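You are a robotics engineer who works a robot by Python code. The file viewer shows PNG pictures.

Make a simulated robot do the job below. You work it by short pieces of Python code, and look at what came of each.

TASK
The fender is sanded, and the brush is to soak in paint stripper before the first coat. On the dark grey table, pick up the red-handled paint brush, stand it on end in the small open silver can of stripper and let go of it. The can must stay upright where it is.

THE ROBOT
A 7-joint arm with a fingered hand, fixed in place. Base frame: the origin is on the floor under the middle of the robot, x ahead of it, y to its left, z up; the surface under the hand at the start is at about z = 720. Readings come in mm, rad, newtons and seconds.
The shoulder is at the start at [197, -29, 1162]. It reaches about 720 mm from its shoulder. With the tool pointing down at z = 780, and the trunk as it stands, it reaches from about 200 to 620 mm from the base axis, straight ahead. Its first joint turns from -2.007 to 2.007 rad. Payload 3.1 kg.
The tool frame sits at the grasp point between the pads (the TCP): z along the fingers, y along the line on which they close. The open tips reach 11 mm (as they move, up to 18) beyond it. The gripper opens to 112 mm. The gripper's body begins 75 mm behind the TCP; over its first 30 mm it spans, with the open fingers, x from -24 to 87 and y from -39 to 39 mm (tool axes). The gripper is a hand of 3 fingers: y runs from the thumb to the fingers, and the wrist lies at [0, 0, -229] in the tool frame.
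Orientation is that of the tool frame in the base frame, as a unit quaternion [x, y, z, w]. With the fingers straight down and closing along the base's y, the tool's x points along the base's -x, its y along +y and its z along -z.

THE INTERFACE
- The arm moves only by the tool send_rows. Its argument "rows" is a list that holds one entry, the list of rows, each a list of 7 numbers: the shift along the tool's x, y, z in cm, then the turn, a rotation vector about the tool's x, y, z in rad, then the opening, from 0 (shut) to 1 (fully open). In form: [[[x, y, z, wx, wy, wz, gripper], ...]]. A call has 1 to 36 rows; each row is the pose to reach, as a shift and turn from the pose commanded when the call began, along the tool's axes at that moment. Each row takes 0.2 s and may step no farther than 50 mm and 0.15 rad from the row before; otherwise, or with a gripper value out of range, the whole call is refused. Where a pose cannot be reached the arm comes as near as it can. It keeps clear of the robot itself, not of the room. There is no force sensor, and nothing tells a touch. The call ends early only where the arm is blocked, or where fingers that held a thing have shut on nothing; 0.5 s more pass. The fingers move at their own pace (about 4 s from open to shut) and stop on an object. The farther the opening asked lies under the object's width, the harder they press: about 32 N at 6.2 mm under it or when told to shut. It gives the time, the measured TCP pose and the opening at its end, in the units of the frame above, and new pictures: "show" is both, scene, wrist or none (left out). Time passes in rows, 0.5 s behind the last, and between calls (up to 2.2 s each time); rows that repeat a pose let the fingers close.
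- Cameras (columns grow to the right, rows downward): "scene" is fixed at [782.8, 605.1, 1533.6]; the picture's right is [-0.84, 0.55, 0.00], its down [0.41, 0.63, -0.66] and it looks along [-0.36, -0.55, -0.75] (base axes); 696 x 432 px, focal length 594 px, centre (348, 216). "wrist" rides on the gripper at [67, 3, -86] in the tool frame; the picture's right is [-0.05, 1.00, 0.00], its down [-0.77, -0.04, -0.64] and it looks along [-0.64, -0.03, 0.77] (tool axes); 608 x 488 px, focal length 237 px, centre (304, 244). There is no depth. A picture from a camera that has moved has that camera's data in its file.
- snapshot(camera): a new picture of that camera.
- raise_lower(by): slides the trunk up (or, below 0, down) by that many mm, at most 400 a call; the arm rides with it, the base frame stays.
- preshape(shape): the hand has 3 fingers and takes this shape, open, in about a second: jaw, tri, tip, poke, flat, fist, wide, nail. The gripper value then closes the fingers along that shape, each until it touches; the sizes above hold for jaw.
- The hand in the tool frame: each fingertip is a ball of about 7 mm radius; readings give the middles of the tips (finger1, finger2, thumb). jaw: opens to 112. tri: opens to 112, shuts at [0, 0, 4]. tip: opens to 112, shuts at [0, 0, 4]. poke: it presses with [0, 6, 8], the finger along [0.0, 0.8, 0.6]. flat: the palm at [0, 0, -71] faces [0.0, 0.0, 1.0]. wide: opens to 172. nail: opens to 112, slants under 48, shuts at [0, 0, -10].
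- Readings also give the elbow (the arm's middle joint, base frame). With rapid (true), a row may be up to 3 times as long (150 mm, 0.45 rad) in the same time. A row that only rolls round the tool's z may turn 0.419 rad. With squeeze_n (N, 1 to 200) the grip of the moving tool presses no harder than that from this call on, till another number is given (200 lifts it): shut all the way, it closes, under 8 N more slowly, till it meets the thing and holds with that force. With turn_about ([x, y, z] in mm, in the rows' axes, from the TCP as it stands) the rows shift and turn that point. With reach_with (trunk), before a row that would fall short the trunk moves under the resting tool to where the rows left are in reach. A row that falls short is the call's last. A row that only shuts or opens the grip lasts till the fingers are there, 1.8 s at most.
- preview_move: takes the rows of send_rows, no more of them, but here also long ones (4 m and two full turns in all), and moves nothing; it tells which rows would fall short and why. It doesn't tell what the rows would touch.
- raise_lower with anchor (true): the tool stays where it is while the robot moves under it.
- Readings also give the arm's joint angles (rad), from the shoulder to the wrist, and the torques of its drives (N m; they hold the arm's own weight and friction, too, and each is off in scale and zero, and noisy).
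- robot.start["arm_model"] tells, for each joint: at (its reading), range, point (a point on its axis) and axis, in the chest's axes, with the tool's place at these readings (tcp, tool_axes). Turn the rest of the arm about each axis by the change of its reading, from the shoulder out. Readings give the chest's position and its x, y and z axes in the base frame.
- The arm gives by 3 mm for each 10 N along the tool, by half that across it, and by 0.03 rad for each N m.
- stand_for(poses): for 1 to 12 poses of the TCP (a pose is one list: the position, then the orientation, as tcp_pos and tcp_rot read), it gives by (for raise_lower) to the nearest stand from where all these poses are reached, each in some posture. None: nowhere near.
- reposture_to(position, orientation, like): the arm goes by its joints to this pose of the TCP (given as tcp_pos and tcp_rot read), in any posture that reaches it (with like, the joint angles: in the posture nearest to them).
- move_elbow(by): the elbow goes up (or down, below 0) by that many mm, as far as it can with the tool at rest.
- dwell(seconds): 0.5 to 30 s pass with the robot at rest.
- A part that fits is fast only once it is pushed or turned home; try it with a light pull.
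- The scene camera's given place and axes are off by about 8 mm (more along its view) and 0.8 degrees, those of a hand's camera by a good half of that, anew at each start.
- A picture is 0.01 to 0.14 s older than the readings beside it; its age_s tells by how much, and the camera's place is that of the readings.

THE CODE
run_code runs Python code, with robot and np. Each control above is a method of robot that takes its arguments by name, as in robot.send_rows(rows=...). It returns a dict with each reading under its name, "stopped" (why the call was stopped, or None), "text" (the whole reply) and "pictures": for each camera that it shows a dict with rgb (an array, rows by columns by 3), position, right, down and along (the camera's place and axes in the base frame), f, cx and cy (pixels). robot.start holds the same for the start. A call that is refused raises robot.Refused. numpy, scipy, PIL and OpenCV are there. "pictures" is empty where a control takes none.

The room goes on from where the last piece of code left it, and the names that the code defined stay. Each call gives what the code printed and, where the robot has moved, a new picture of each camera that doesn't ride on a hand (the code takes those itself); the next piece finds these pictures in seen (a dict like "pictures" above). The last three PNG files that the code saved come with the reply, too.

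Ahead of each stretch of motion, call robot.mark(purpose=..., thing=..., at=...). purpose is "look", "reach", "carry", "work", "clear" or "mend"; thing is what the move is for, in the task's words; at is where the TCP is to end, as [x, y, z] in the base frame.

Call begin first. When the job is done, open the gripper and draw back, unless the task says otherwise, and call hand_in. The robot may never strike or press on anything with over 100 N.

Request:
begin()

```text
The code runs in /workdir/runs/start0.
t: 0.0
tcp_pos: [450.5, 228.3, 1052.4]
tcp_rot: [-0.001, 1.0, 0.0, -0.002]
grip_width: 112.2
shape: jaw
fingertips: [[10.1, 62.3, 5.2], [-9.6, 61.4, 5.1], [-0.1, -63.4, 3.0]]
joint angles: [0.211, -1.004, 0.529, 1.573, 0.0, 1.04, -0.78]
joint torques: [-0.17, -0.11, -8.55, -2.23, 0.08, 0.09, 0.07]
elbow: [299.5, 75.2, 1370.2]
trunk travel left (down, up): [-759.0, 231.0]
chest position: [1.5, 2.4, 1181.0]
chest axes: [[1.0, 0.0002, -0.0015], [-0.0002, 1.0, -0.0017], [0.0015, 0.0017, 1.0]]
at 0 s; pictures: scene
```

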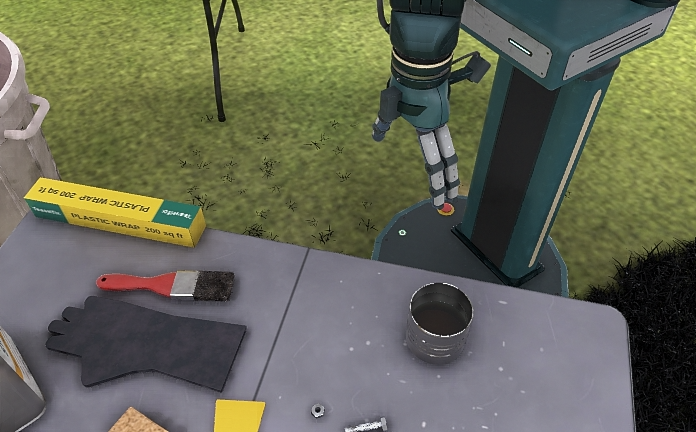

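```python
from PIL import Image
import json
print(robot.start.keys())
print(robot.start['text'])
print(robot.start['arm_model'])
s=robot.snapshot(camera='scene'); w=robot.snapshot(camera='wrist')
S=s['pictures']['scene']; W=w['pictures']['wrist']
for P in (S,W): print({k:v for k,v in P.items() if k!='rgb'})
im=Image.fromarray(S['rgb'])
im.crop((70,230,270,340)).resize((1400,770),Image.BICUBIC).save('brush.png')
im.crop((380,260,500,380)).resize((960,960),Image.BICUBIC).save('can.png')
Image.fromarray(W['rgb']).resize((1216,976),Image.BICUBIC).save('w.png')
```

```text
dict_keys(['stopped', 'text', 't', 'tcp_pos', 'tcp_rot', 'grip_width', 'shape', 'fingertips', 'joint angles', 'joint torques', 'elbow', 'trunk travel left (down, up)', 'chest position', 'chest axes', 'pictures', 'arm_model'])
t: 0.0
tcp_pos: [450.5, 228.3, 1052.4]
tcp_rot: [-0.001, 1.0, 0.0, -0.002]
grip_width: 112.2
shape: jaw
fingertips: [[10.1, 62.3, 5.2], [-9.6, 61.4, 5.1], [-0.1, -63.4, 3.0]]
joint angles: [0.211, -1.004, 0.529, 1.573, 0.0, 1.04, -0.78]
joint torques: [-0.17, -0.11, -8.55, -2.23, 0.08, 0.09, 0.07]
elbow: [299.5, 75.2, 1370.2]
trunk travel left (down, up): [-759.0, 231.0]
chest position: [1.5, 2.4, 1181.0]
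chest axes: [[1.0, 0.0002, -0.0015], [-0.0002, 1.0, -0.0017], [0.0015, 0.0017, 1.0]]
{'at': [0.21171, -1.00339, 0.52814, 1.57289, 0.0, 1.03952, -0.77929], 'range': [[-1.95477, 1.95477], [-2.35619, 2.35619], [-0.31416, 2.70526], [0.03491, 2.56563], [-2.86234, 2.86234], [-2.00713, 2.00713], [-3.00197, 3.00197]], 'point': [[58.4, -1.9, -99.8], [195.1, -31.4, -19.6], [195.1, -31.4, 0.4], [298.5, 73.2, 187.2], [354.4, 129.9, 179.5], [448.2, 224.9, 101.6], [448.3, 225.0, 31.6]], 'axis': [[0.0015, 0.0017, -1.0], [0.0015, 0.0017, -1.0], [-0.7116, 0.7026, 0.0001], [-0.7116, 0.7026, 0.0001], [0.6069, 0.6147, -0.5039], [-0.7115, 0.7026, 0.0002], [0.002, 0.0024, -1.0]], 'slides': [False, False, False, False, False, False, False], 'tcp': [448.7, 225.4, -127.1], 'tool_axes': [[-1.0, -0.0002, -0.002], [-0.0002, 1.0, 0.0024], [0.002, 0.0024, -1.0]]}
{'position': array([ 782.8,  605.1, 1533.6]), 'right': array([-0.8368,  0.5475,  0.    ]), 'down': array([ 0.4111,  0.6283, -0.6605]), 'along': array([-0.3616, -0.5527, -0.7509]), 'f': 593.5, 'cx': 348.0, 'cy': 216.0, 'age_s': 0.02}
{'position': array([ 384.3,  231.6, 1137.9]), 'right': array([ 0.0459,  0.9989, -0.003 ]), 'down': array([ 0.7722, -0.0336,  0.6345]), 'along': array([ 0.6337, -0.0314, -0.773 ]), 'f': 237.3, 'cx': 304.0, 'cy': 244.0, 'age_s': 0.029}
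at 0 s; pictures: brush.png, can.png, w.png
```

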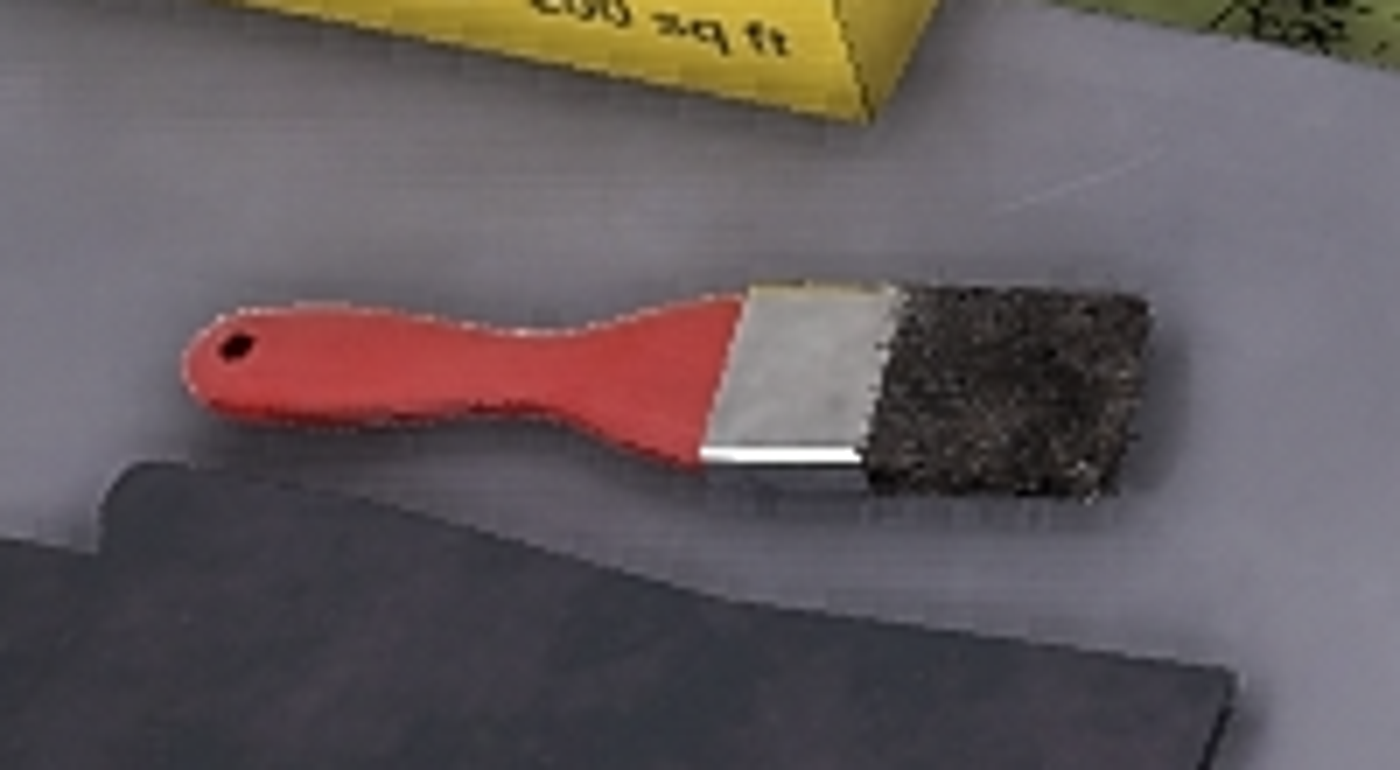

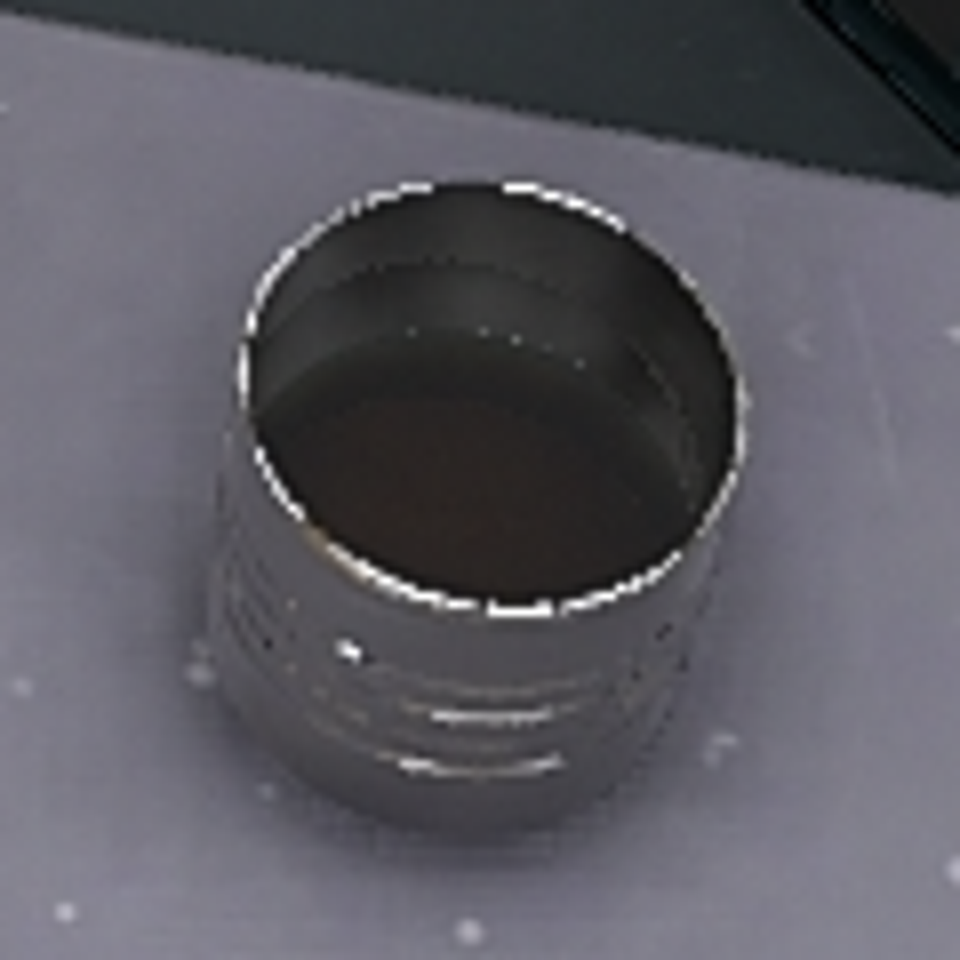

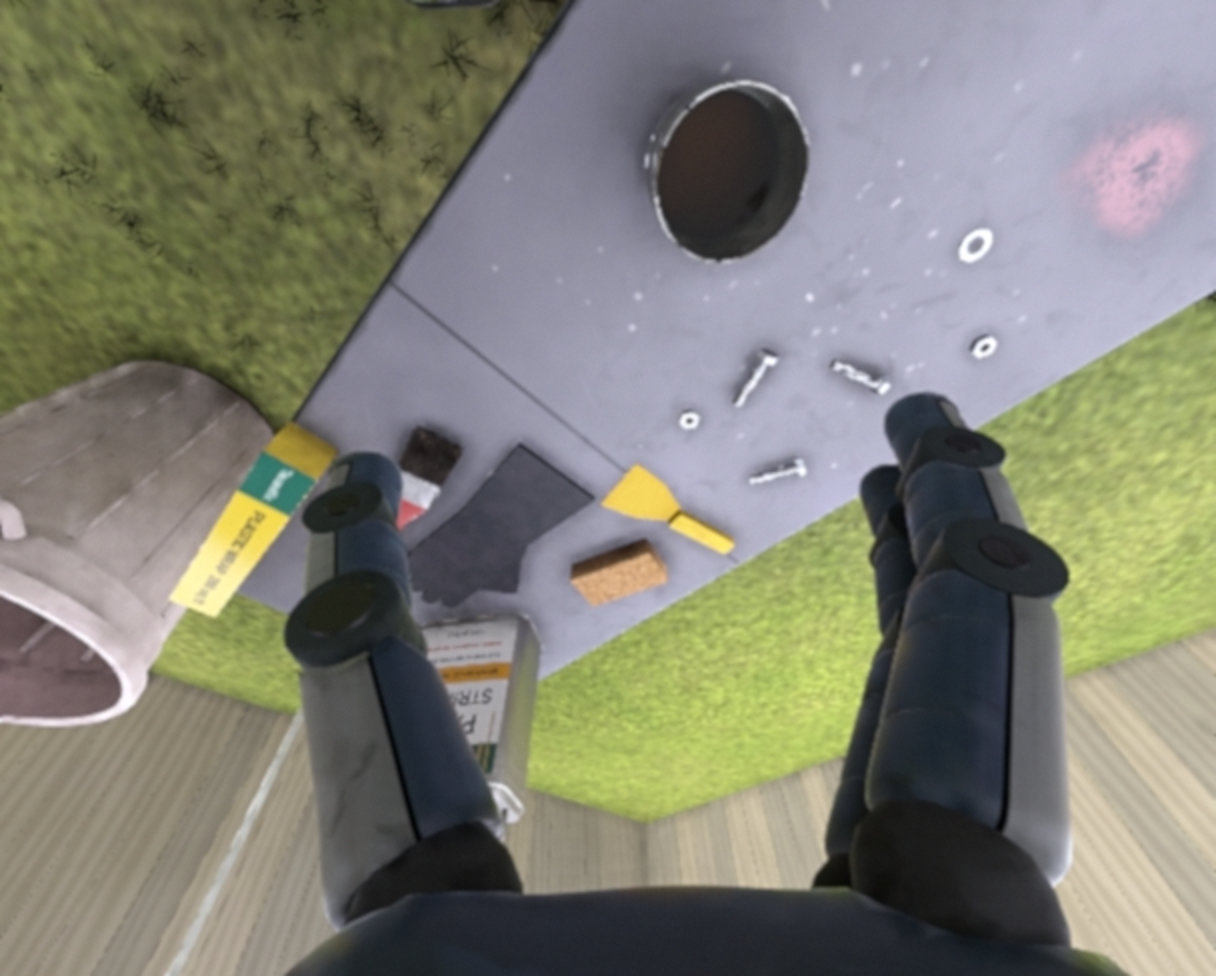

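```python
from scipy.spatial.transform import Rotation as Rot, Slerp
np.set_printoptions(precision=3,suppress=True)
def ray(P,u,v):
    d=np.array(P['along'])+np.array(P['right'])*(u-P['cx'])/P['f']+np.array(P['down'])*(v-P['cy'])/P['f']
    return np.array(P['position'],float),d/np.linalg.norm(d)
def onz(P,u,v,z):
    o,d=ray(P,u,v); return o+d*(z-o[2])/d[2]
def proj(P,X):
    q=np.asarray(X,float)-P['position']; z=q@P['along']
    return np.stack([P['cx']+P['f']*(q@P['right'])/z,P['cy']+P['f']*(q@P['down'])/z],-1)
def tri(obs):
    A=np.zeros((3,3));b=np.zeros(3)
    for P,u,v in obs:
        o,d=ray(P,u,v);M=np.eye(3)-np.outer(d,d);A+=M;b+=M@o
    X=np.linalg.solve(A,b)
    return X,[proj(P,X)-np.array([u,v]) for P,u,v in obs]
pts={'nut':((318,410),(689/2,420/2)),'glove c1':((246.5,326),(521/2,444/2)),'glove c2':((222,391),(595/2,497/2)),
'seam':((308.5,249),(392/2,285/2)),'scr1':((265,402),(638/2,465/2)),'scr2':((216,400),(602/2,504/2)),
'br1':((234.5,272.5),(419/2,426/2)),'br2':((229,298),(462/2,448/2)),'can':((441.7,309.7),(731/2,171/2))}
for k,(a,b) in pts.items():
    print(k,tri([(S,*a),(W,*b)]), onz(S,*a,720), onz(W,*b,720))
for k,(u,v) in dict(end=(183,365),hole=(237,346),neckT=(540,335),neckB=(530,405),wideT=(320,305),wideB=(310,412),f1=(750,288),f2=(703,452),f3=(900,288),f4=(862,455),t1=(1152,298),t2=(1110,475)).items():
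    print(k,onz(S,70+u/7,230+v/7,733))
im.resize((1392,864),Image.BICUBIC).save('s.png')
```

```text
nut (array([630.251, 297.431, 738.4  ]), [array([0.557, 0.297]), array([-0.362,  0.261])]) [627.18  289.523 720.   ] [640.958 301.166 720.   ]
glove c1 (array([652.332, 126.818, 738.937]), [array([1.727, 1.569]), array([-1.426,  0.984])]) [650.233 111.45  720.   ] [662.655 125.327 720.   ]
glove c2 (array([729.038, 198.353, 734.27 ]), [array([1.106, 0.912]), array([-0.722,  0.509])]) [728.83  188.969 720.   ] [739.698 198.977 720.   ]
seam (array([495.011,  45.96 , 734.126]), [array([1.254, 1.222]), array([-1.534,  0.94 ])]) [490.416  32.62  720.   ] [497.494  42.629 720.   ]
scr1 (array([685.544, 246.74 , 735.53 ]), [array([1.145, 0.772]), array([-0.729,  0.525])]) [684.497 237.87  720.   ] [695.763 248.946 720.   ]
scr2 (array([741.669, 205.283, 732.36 ]), [array([1.266, 1.033]), array([-0.804,  0.57 ])]) [741.905 196.73  720.   ] [750.812 206.489 720.   ]
br1 (array([624.459,  30.471, 743.39 ]), [array([1.871, 2.224]), array([-2.118,  1.248])]) [620.4     7.641 720.   ] [635.885  23.894 720.   ]
br2 (array([653.171,  66.676, 740.507]), [array([1.364, 1.504]), array([-1.329,  0.838])]) [650.428  48.952 720.   ] [664.99   61.587 720.   ]
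can (array([420.749, 297.723, 814.488]), [array([1.365, 0.19 ]), array([-1.353,  1.525])]) [374.84  255.878 720.   ] [429.601 318.812 720.   ]
end [820.979 -89.181 733.   ]
hole [808.687 -87.599 733.   ]
neckT [748.074 -51.703 733.   ]
neckB [757.154 -33.975 733.   ]
wideT [788.485 -88.485 733.   ]
wideB [800.496 -60.    733.   ]
f1 [701.479 -37.474 733.   ]
f2 [728.547   0.282 733.   ]
f3 [671.7  -17.99 733.  ]
f4 [698.294  21.058 733.   ]
t1 [622.96   17.384 733.   ]
t2 [652.999  57.215 733.   ]
at 0 s; pictures: s.png
```

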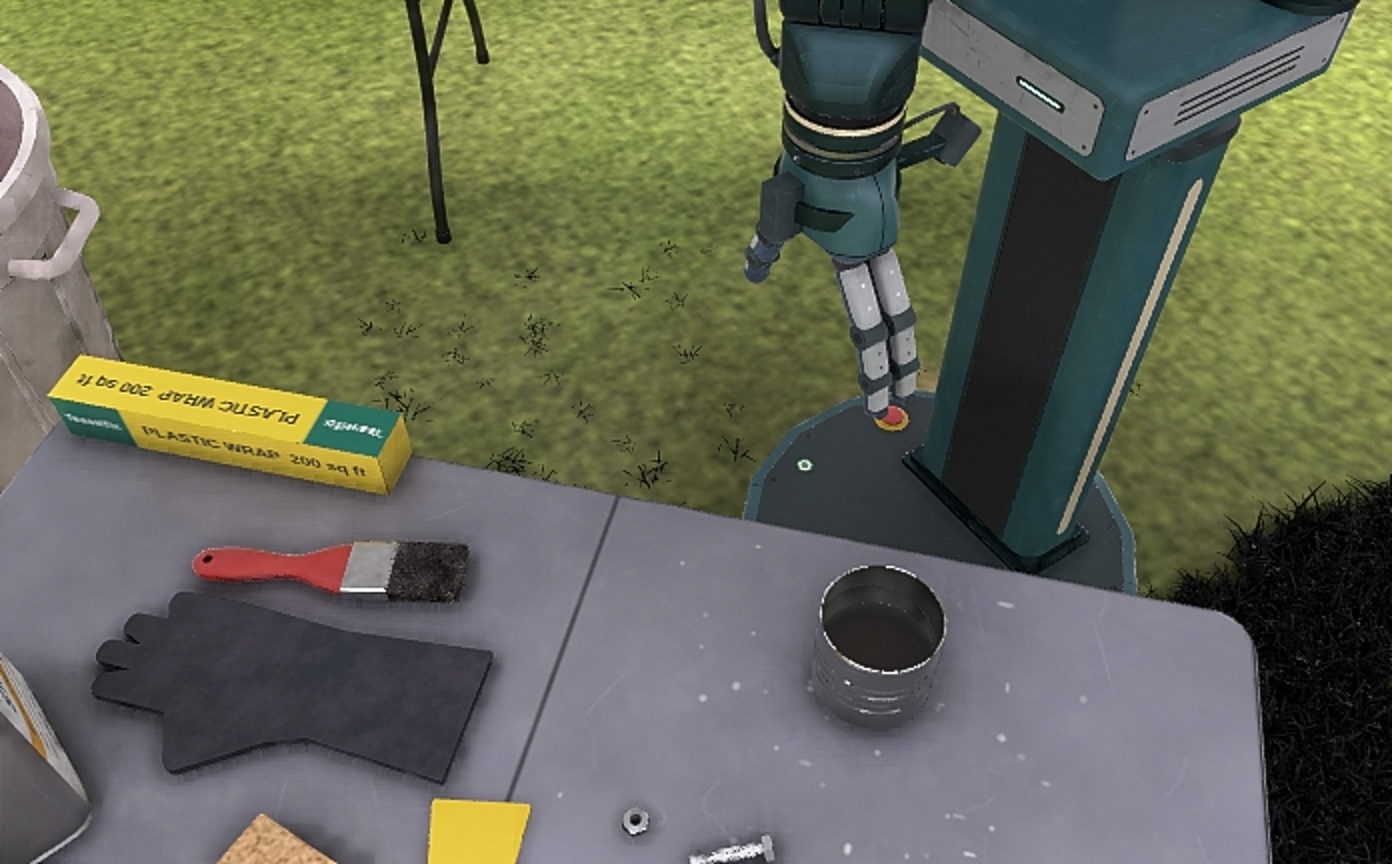

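```python
Z=np.array([0,0,1.])
def unit(v): v=np.array(v,float); return v/np.linalg.norm(v)
a=unit([638-821,37+89,0]); n=np.cross(a,Z)
print(a,n)
def Rg(a,pitch,roll=0):
    # tool x along a (to bristles), z down, then z tilted to -a by pitch, to +y by roll
    R0=np.column_stack([a,np.cross(-Z,a),-Z])
    return Rot.from_matrix(R0)*Rot.from_rotvec([-np.radians(roll),0,0])*Rot.from_rotvec([0,-np.radians(pitch),0])
print(Rg(a,15,5).as_matrix())
for name,p in dict(neck=[752,-43,735],ferrule=[698,-6,735],near=[645,31,735]).items():
    for pit,ro in ((0,0),(8,0),(10,2),(12,2),(14,2),(16,2),(20,5),(24,8),(28,8),(32,0)):
        r=robot.stand_for(poses=[list(p)+list(Rg(a,pit,ro).as_quat())])
        print(name,pit,ro,r['text'][:150].replace('\n',' | '))
```

```text
[-0.824  0.567  0.   ] [ 0.567  0.824 -0.   ]
[[-0.783  0.565  0.261]
 [ 0.566  0.821 -0.077]
 [-0.258  0.087 -0.962]]
neck 0 0 by: None
neck 8 0 by: None
neck 10 2 by: None
neck 12 2 by: None
neck 14 2 by: None
neck 16 2 by: None
neck 20 5 by: None
neck 24 8 by: -200.0
neck 28 8 by: -200.0
neck 32 0 by: -200.0
ferrule 0 0 by: None
ferrule 8 0 by: None
ferrule 10 2 by: None
ferrule 12 2 by: -200.0
ferrule 14 2 by: -200.0
ferrule 16 2 by: -200.0
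ferrule 20 5 by: -200.0
ferrule 24 8 by: -200.0
ferrule 28 8 by: -200.0
ferrule 32 0 by: -200.0
near 0 0 by: -200.0
near 8 0 by: -200.0
near 10 2 by: -200.0
near 12 2 by: -200.0
near 14 2 by: -200.0
near 16 2 by: -200.0
near 20 5 by: -200.0
near 24 8 by: -100.0
near 28 8 by: -100.0
near 32 0 by: -200.0
at 0 s; pictures: scene
```

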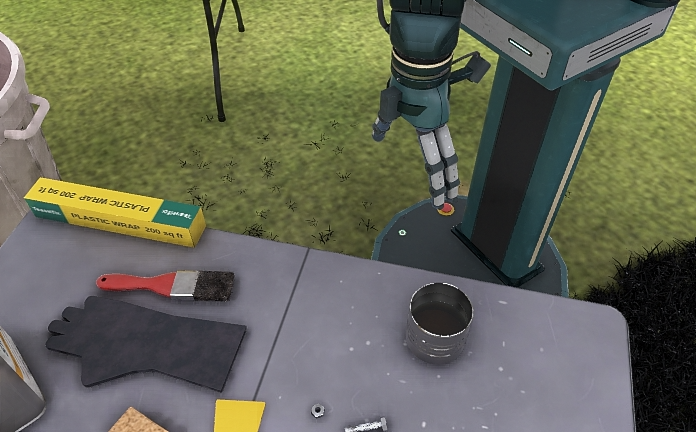

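```python
cmd={'p':np.array(robot.start['tcp_pos'],float),'R':Rot.from_quat(robot.start['tcp_rot']),'g':1.0}
def ease(N,k=0.25):
    t=(np.arange(N*20)+.5)/(N*20); v=np.minimum(1,np.minimum(t/k,(1-t)/k)); s=np.cumsum(v)/v.sum()
    return s[19::20]
def seg(p0,R0,g0,p1,R1,g1,N,k=0.25):
    rv=(R0.inv()*R1).as_rotvec()
    return [(p0+(np.array(p1,float)-p0)*s,R0*Rot.from_rotvec(rv*s),g0+(g1-g0)*s) for s in ease(N,k)]
def to_rows(poses):
    Ri=cmd['R'].inv()
    return [[*map(float,Ri.apply(p-cmd['p'])/10),*map(float,(Ri*R).as_rotvec()),float(np.clip(g,0,1))] for p,R,g in poses]
log=[]
def go(poses,show='both',**kw):
    r=robot.send_rows(rows=[to_rows(poses)],show=show,**kw)
    cmd['p'],cmd['R'],cmd['g']=np.array(poses[-1][0],float),poses[-1][1],poses[-1][2]
    print(r['text'])
    print('err',np.array(r['tcp_pos'])-cmd['p'],(Rot.from_quat(r['tcp_rot'])*cmd['R'].inv()).as_rotvec())
    log.append(r); return r
def line(p1,R1,g1,N,k=0.25): return seg(cmd['p'],cmd['R'],cmd['g'],p1,R1,g1,N,k)
P1=line([668,12,1048],Rg(a,13,2),76/112,11)
print(robot.preview_move(rows=[to_rows(P1)])['text'])
```

```text
every row is in reach
fingertips at the last pose, as now bent (base frame): [[696.0, 67.0, 1045.0], [712.0, 56.0, 1049.0], [633.0, -41.0, 1043.0]]
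at 0 s; pictures: scene
```

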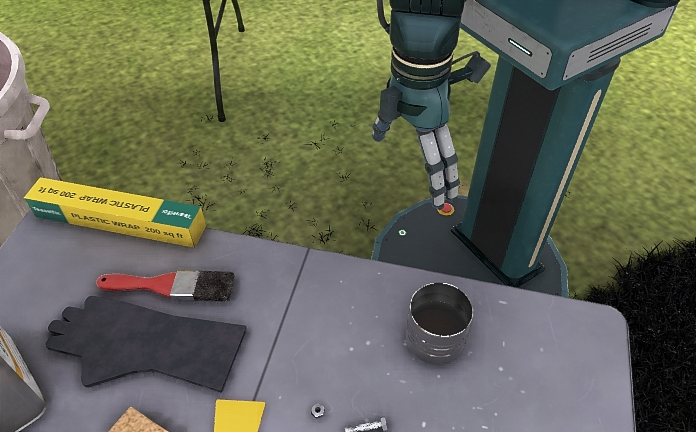

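```python
robot.mark(purpose='reach',thing='red-handled paint brush',at=[698,-6,735])
r1=go(P1)
W1=r1['pictures']['wrist'];S1=r1['pictures']['scene']
def save(P,name,box=None,k=2):
    im=Image.fromarray(P['rgb'])
    if box: im=im.crop(box)
    im.resize((im.width*k,im.height*k),Image.BICUBIC).save(name)
save(W1,'w1.png')
```

```text
t: 3.3
tcp_pos: [668.9, 10.6, 1048.2]
tcp_rot: [0.297, 0.948, -0.015, 0.115]
grip_width: 74.6
shape: jaw
fingertips: [[10.0, 45.1, 3.9], [-10.2, 45.4, 3.8], [-0.4, -44.9, 3.1]]
joint angles: [0.267, -0.431, 0.871, 1.0, -0.148, 1.08, -0.742]
joint torques: [0.06, -0.54, -10.85, -2.38, 0.01, -0.09, 0.08]
elbow: [394.7, -4.5, 1306.1]
joints allow a turn about the tool's z of: [3.84, -2.269]
trunk travel left (down, up): [-759.0, 231.0]
chest position: [3.0, 1.2, 1182.2]
chest axes: [[1.0, 0.0, -0.0022], [0.0, 1.0, -0.001], [0.0022, 0.001, 1.0]]
err [ 0.9 -1.4  0.2] [ 0.003 -0.005  0.   ]
at 3 s; pictures: scene, w1.png
```

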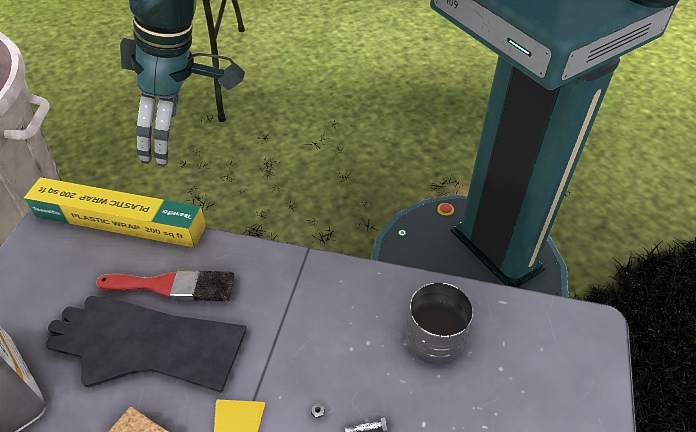

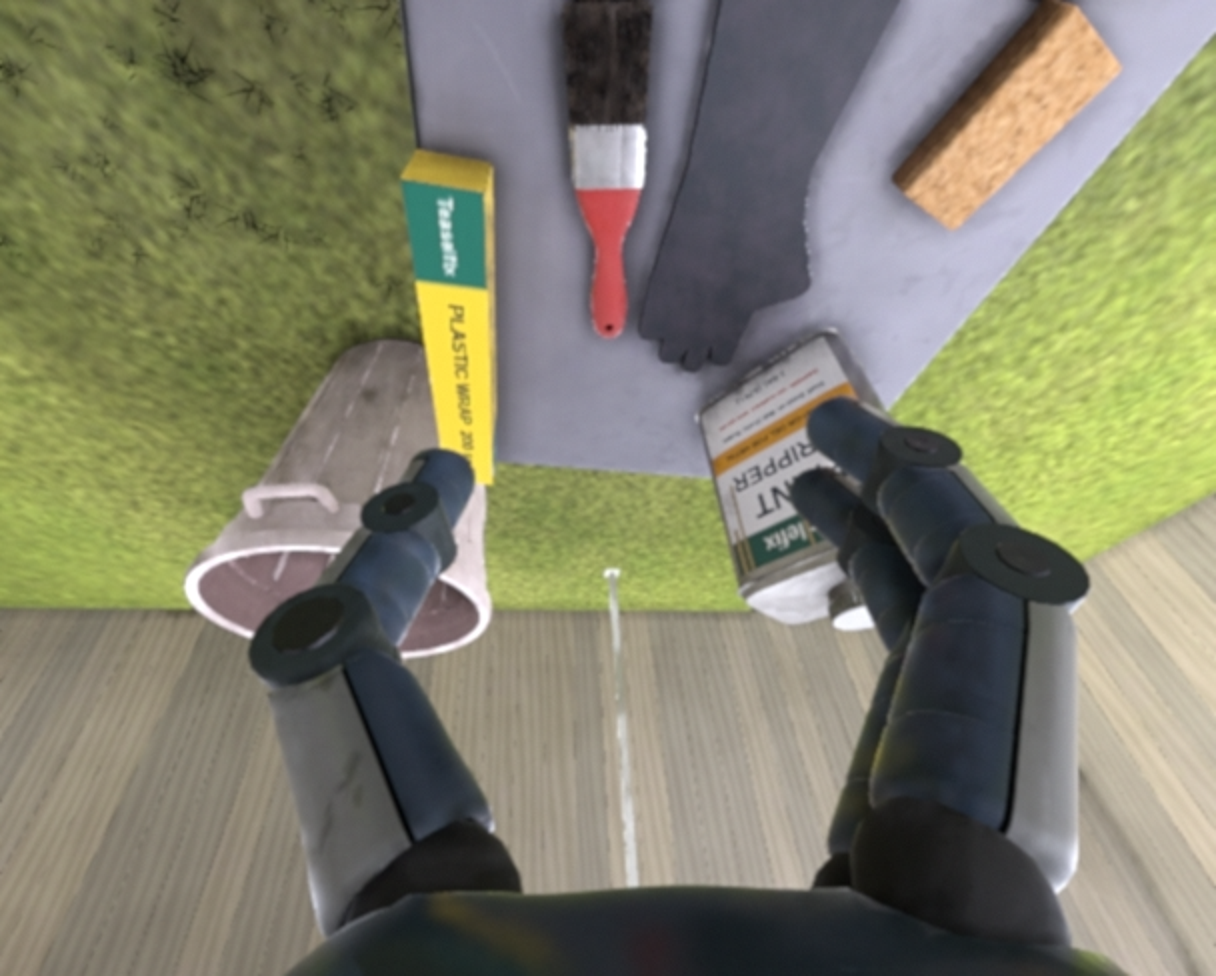

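```python
r2=robot.raise_lower(by=-220); print(r2['text'])
cmd['p']=cmd['p']+[0,0,-220]
w=robot.snapshot(camera='wrist');W2=w['pictures']['wrist'];S2=robot.snapshot(camera='scene')['pictures']['scene']
save(W2,'w2.png')
for P in (W1,W2): print({k:v for k,v in P.items() if k!='rgb'})
```

```text
t: 6.3
tcp_pos: [667.8, 10.7, 829.6]
tcp_rot: [0.297, 0.948, -0.015, 0.115]
grip_width: 74.6
shape: jaw
fingertips: [[10.0, 45.1, 3.9], [-10.2, 45.4, 3.8], [-0.4, -44.9, 3.1]]
joint angles: [0.272, -0.438, 0.871, 0.993, -0.148, 1.087, -0.742]
joint torques: [-0.53, 0.19, -10.4, -2.43, -0.02, -0.1, 0.05]
elbow: [394.3, -4.9, 1087.5]
trunk travel left (down, up): [-539.0, 451.0]
chest position: [3.4, 0.2, 962.3]
chest axes: [[1.0, 0.0, -0.0021], [0.0, 1.0, -0.0009], [0.0021, 0.0009, 1.0]]
{'position': array([ 599.2,   59.3, 1117.5]), 'right': array([0.602, 0.797, 0.049]), 'down': array([ 0.462, -0.398,  0.793]), 'along': array([ 0.652, -0.455, -0.607]), 'f': 237.3, 'cx': 304.0, 'cy': 244.0, 'age_s': 0.039}
{'position': array([598.9,  60. , 898.3]), 'right': array([0.603, 0.796, 0.049]), 'down': array([ 0.461, -0.399,  0.793]), 'along': array([ 0.65 , -0.456, -0.608]), 'f': 237.3, 'cx': 304.0, 'cy': 244.0, 'age_s': 0.035}
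at 6 s; pictures: scene, w2.png
```

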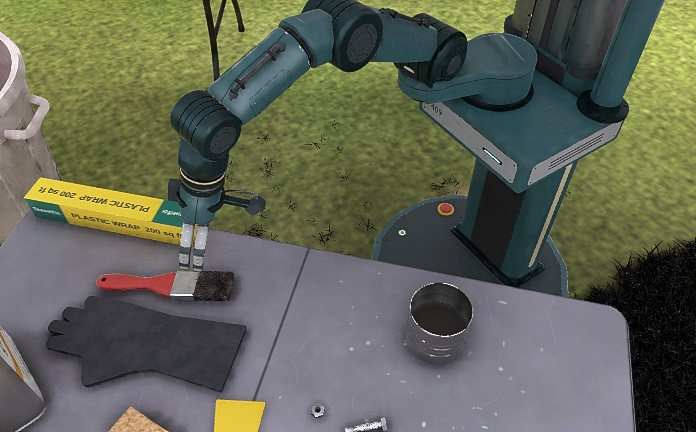

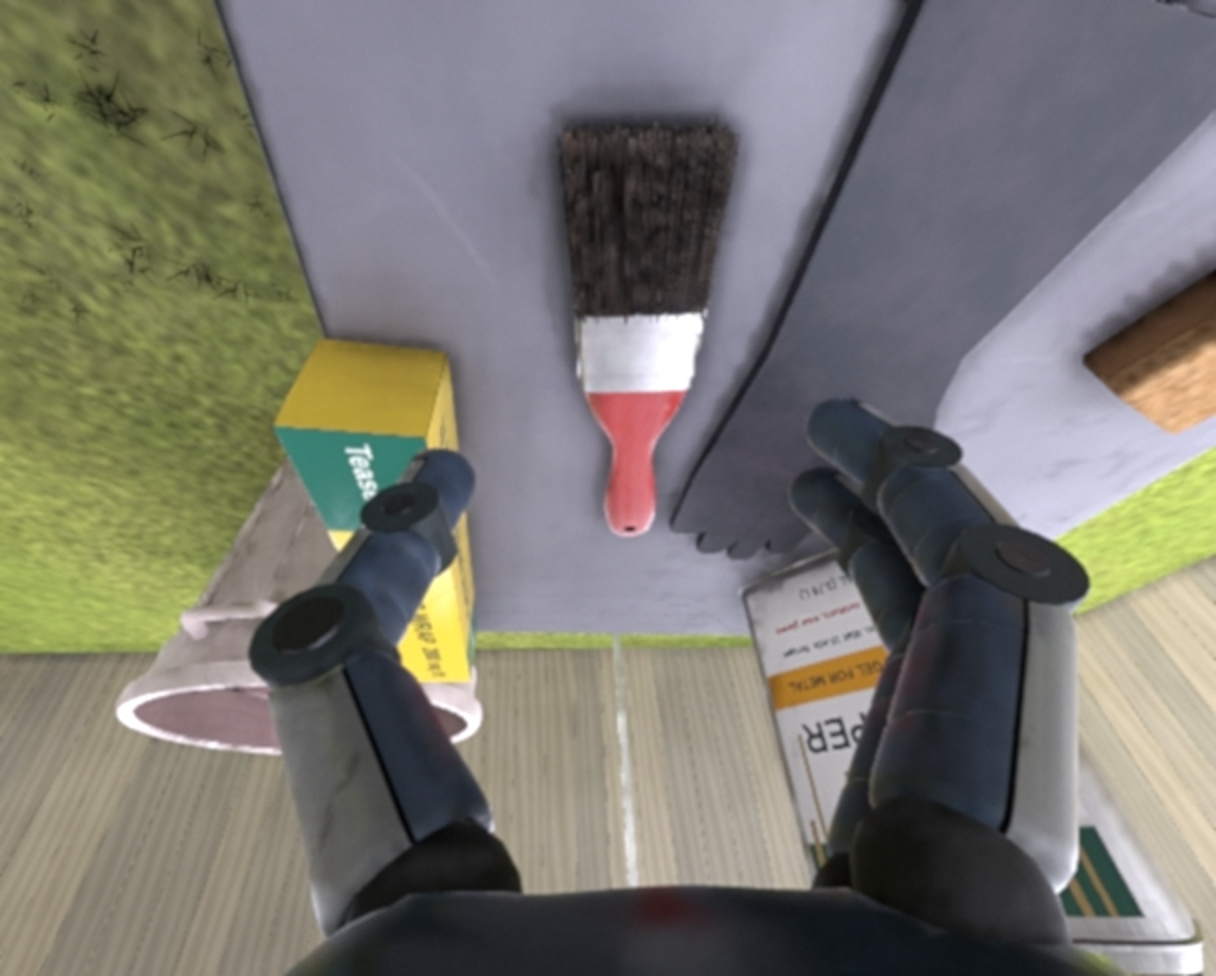

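```python
save(W1,'a.png',(190,40,390,200),7)
save(W2,'b.png',(130,140,390,300),6)
save(S,'c.png',(80,190,280,340),7)
```

```text
at 6 s; pictures: a.png, b.png, c.png
```

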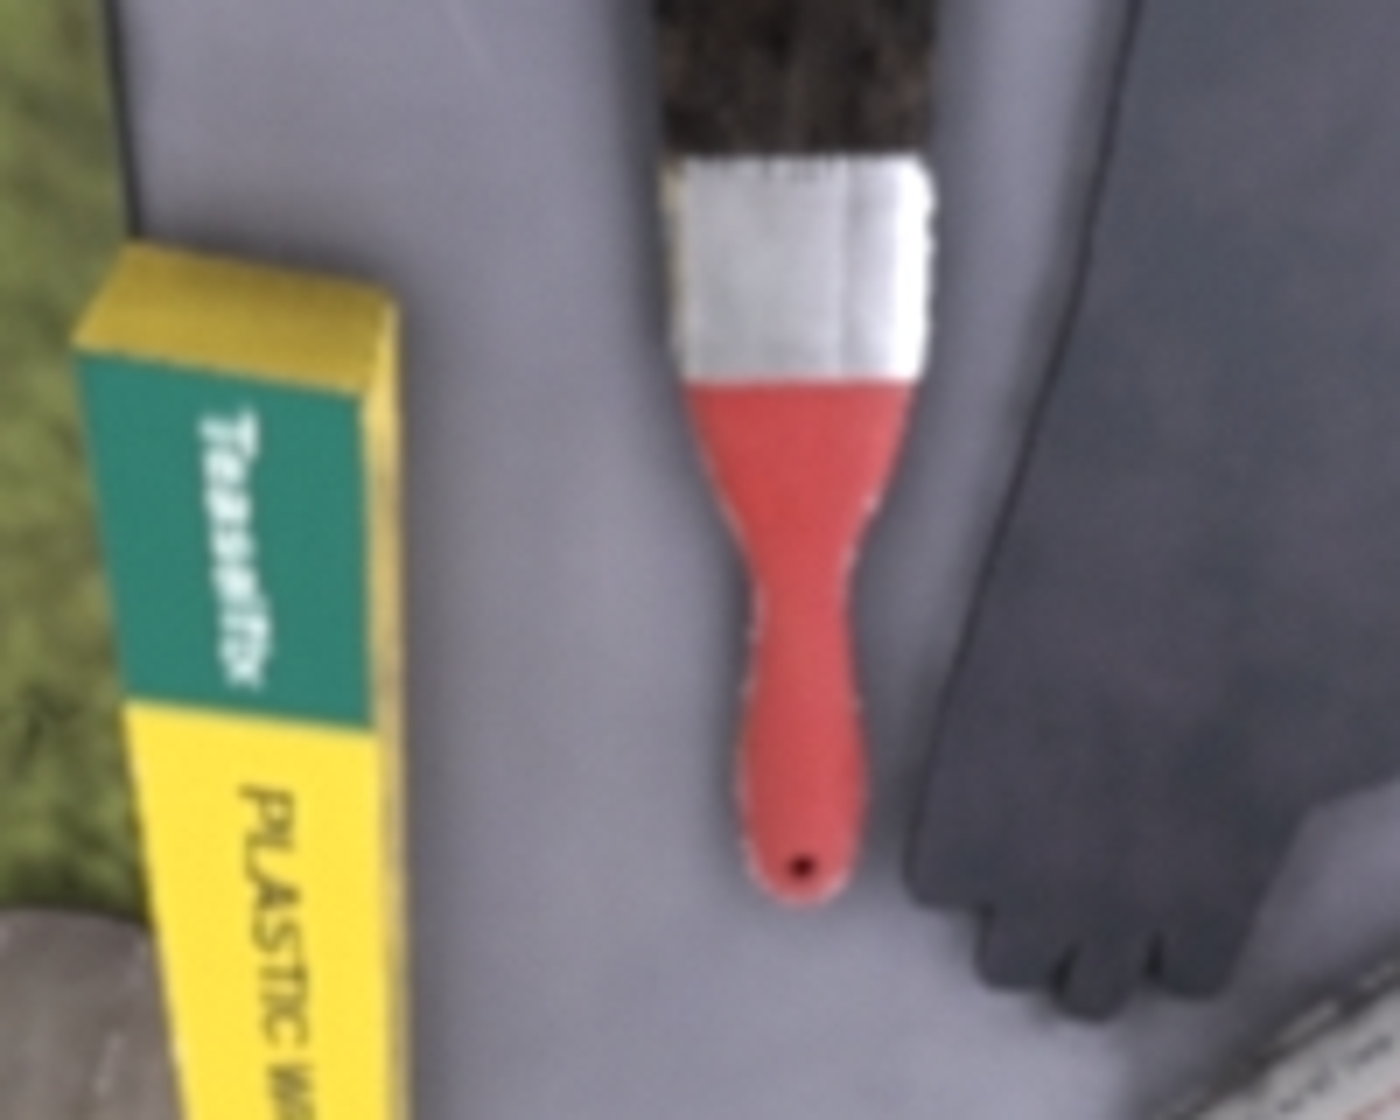

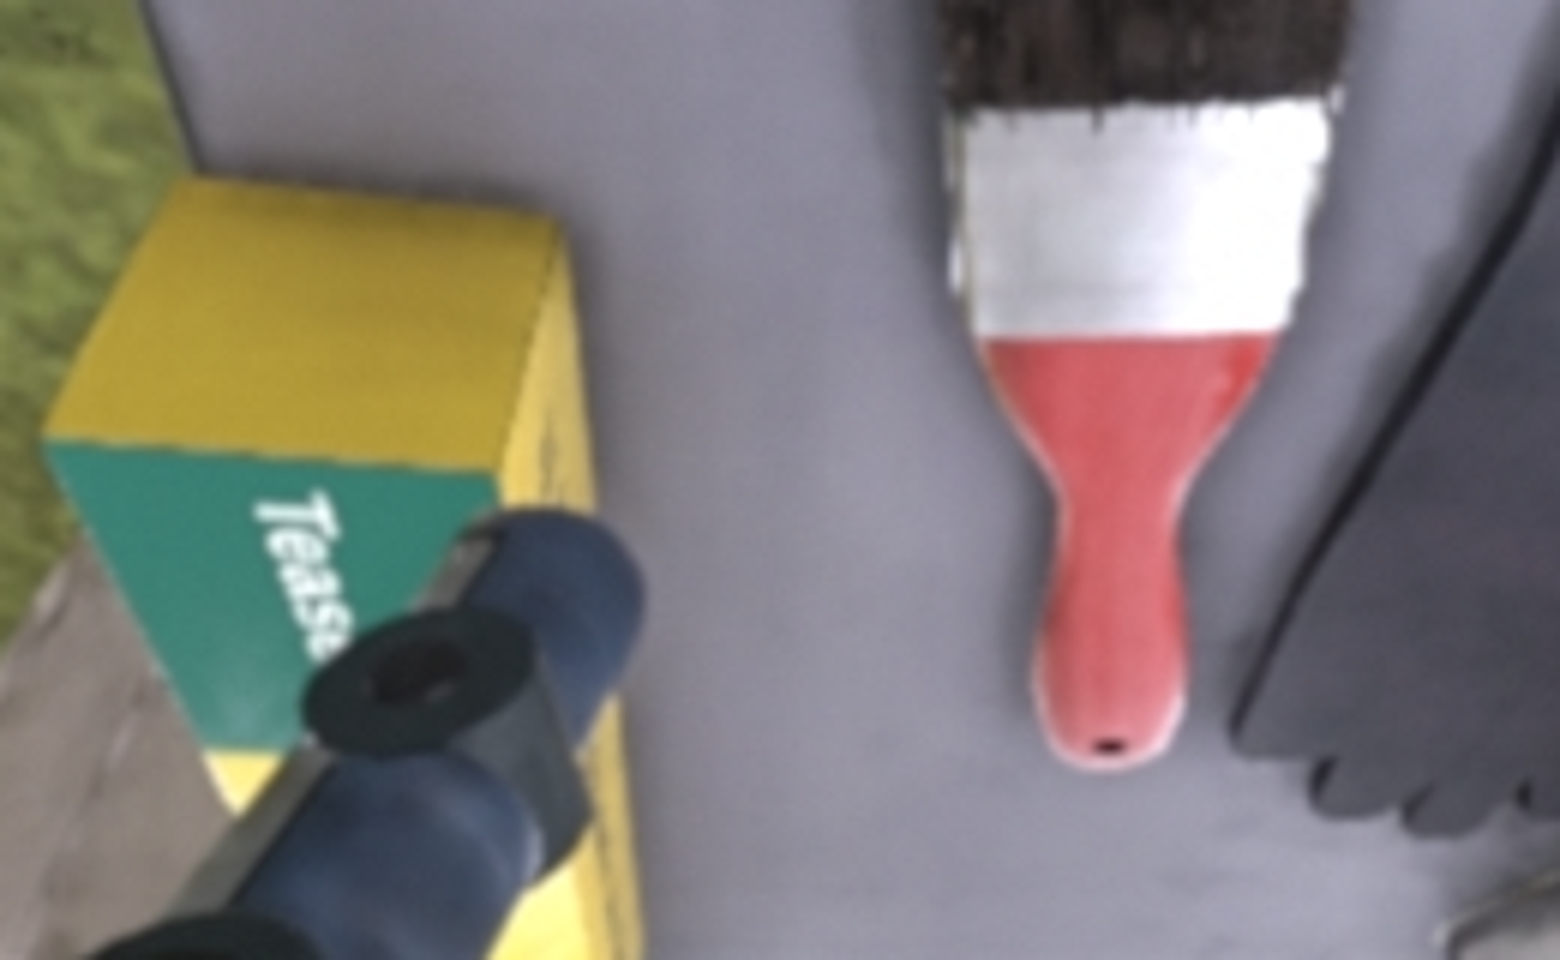

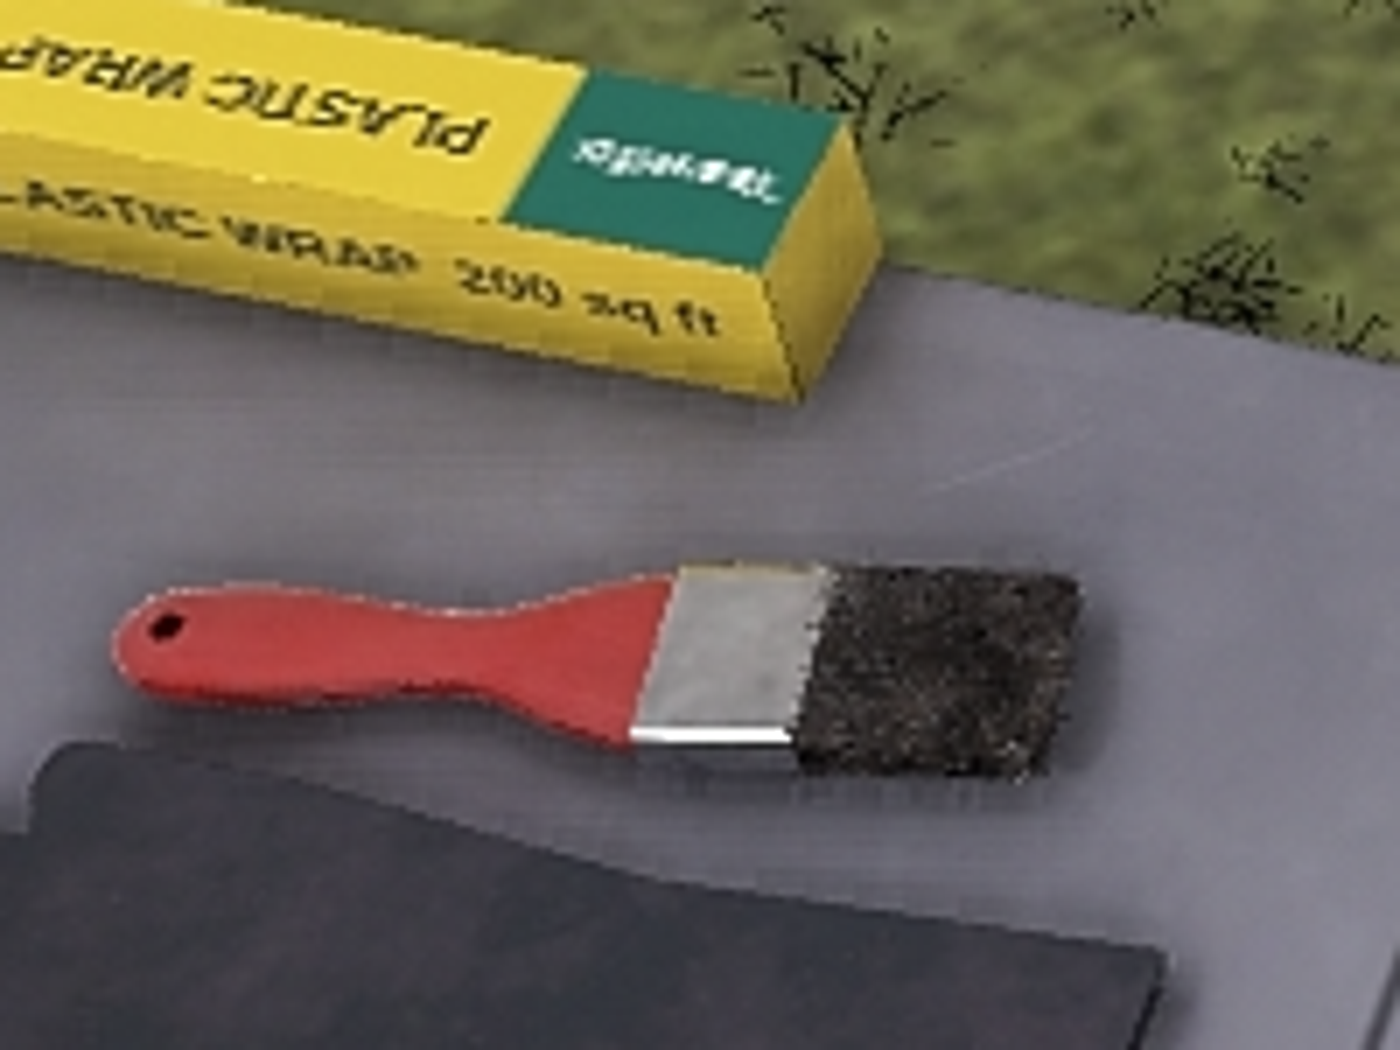

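```python
from PIL import ImageDraw
def tips(r): return Rot.from_quat(r['tcp_rot']).apply(np.array(r['fingertips']))+r['tcp_pos']
out=Image.new('RGB',(1440,480))
for i,(P,r) in enumerate(((S,robot.start),(S1,r1),(S2,r2))):
    uv=proj(P,tips(r)); c=np.round(uv[:2].mean(0)).astype(int)-24; print(c,uv)
    im=Image.fromarray(P['rgb']).crop((c[0],c[1],c[0]+48,c[1]+48)).resize((480,480),Image.BICUBIC)
    d=ImageDraw.Draw(im)
    for q in (uv-c)*10: d.ellipse([q[0]-3,q[1]-3,q[0]+3,q[1]+3],fill='red')
    out.paste(im,(480*i,0))
out.save('a.png')
save(W,'b.png',(130,0,470,280),4)
save(S,'c.png',(200,235,560,432),4)
```

```text
[419 180] [[450.46  200.607]
 [436.164 207.274]
 [378.109 139.843]]
[129 138] [[161.428 163.345]
 [143.994 160.269]
 [169.932 115.271]]
[166 246] [[197.29  271.297]
 [183.293 269.213]
 [201.986 224.764]]
at 6 s; pictures: a.png, b.png, c.png
```

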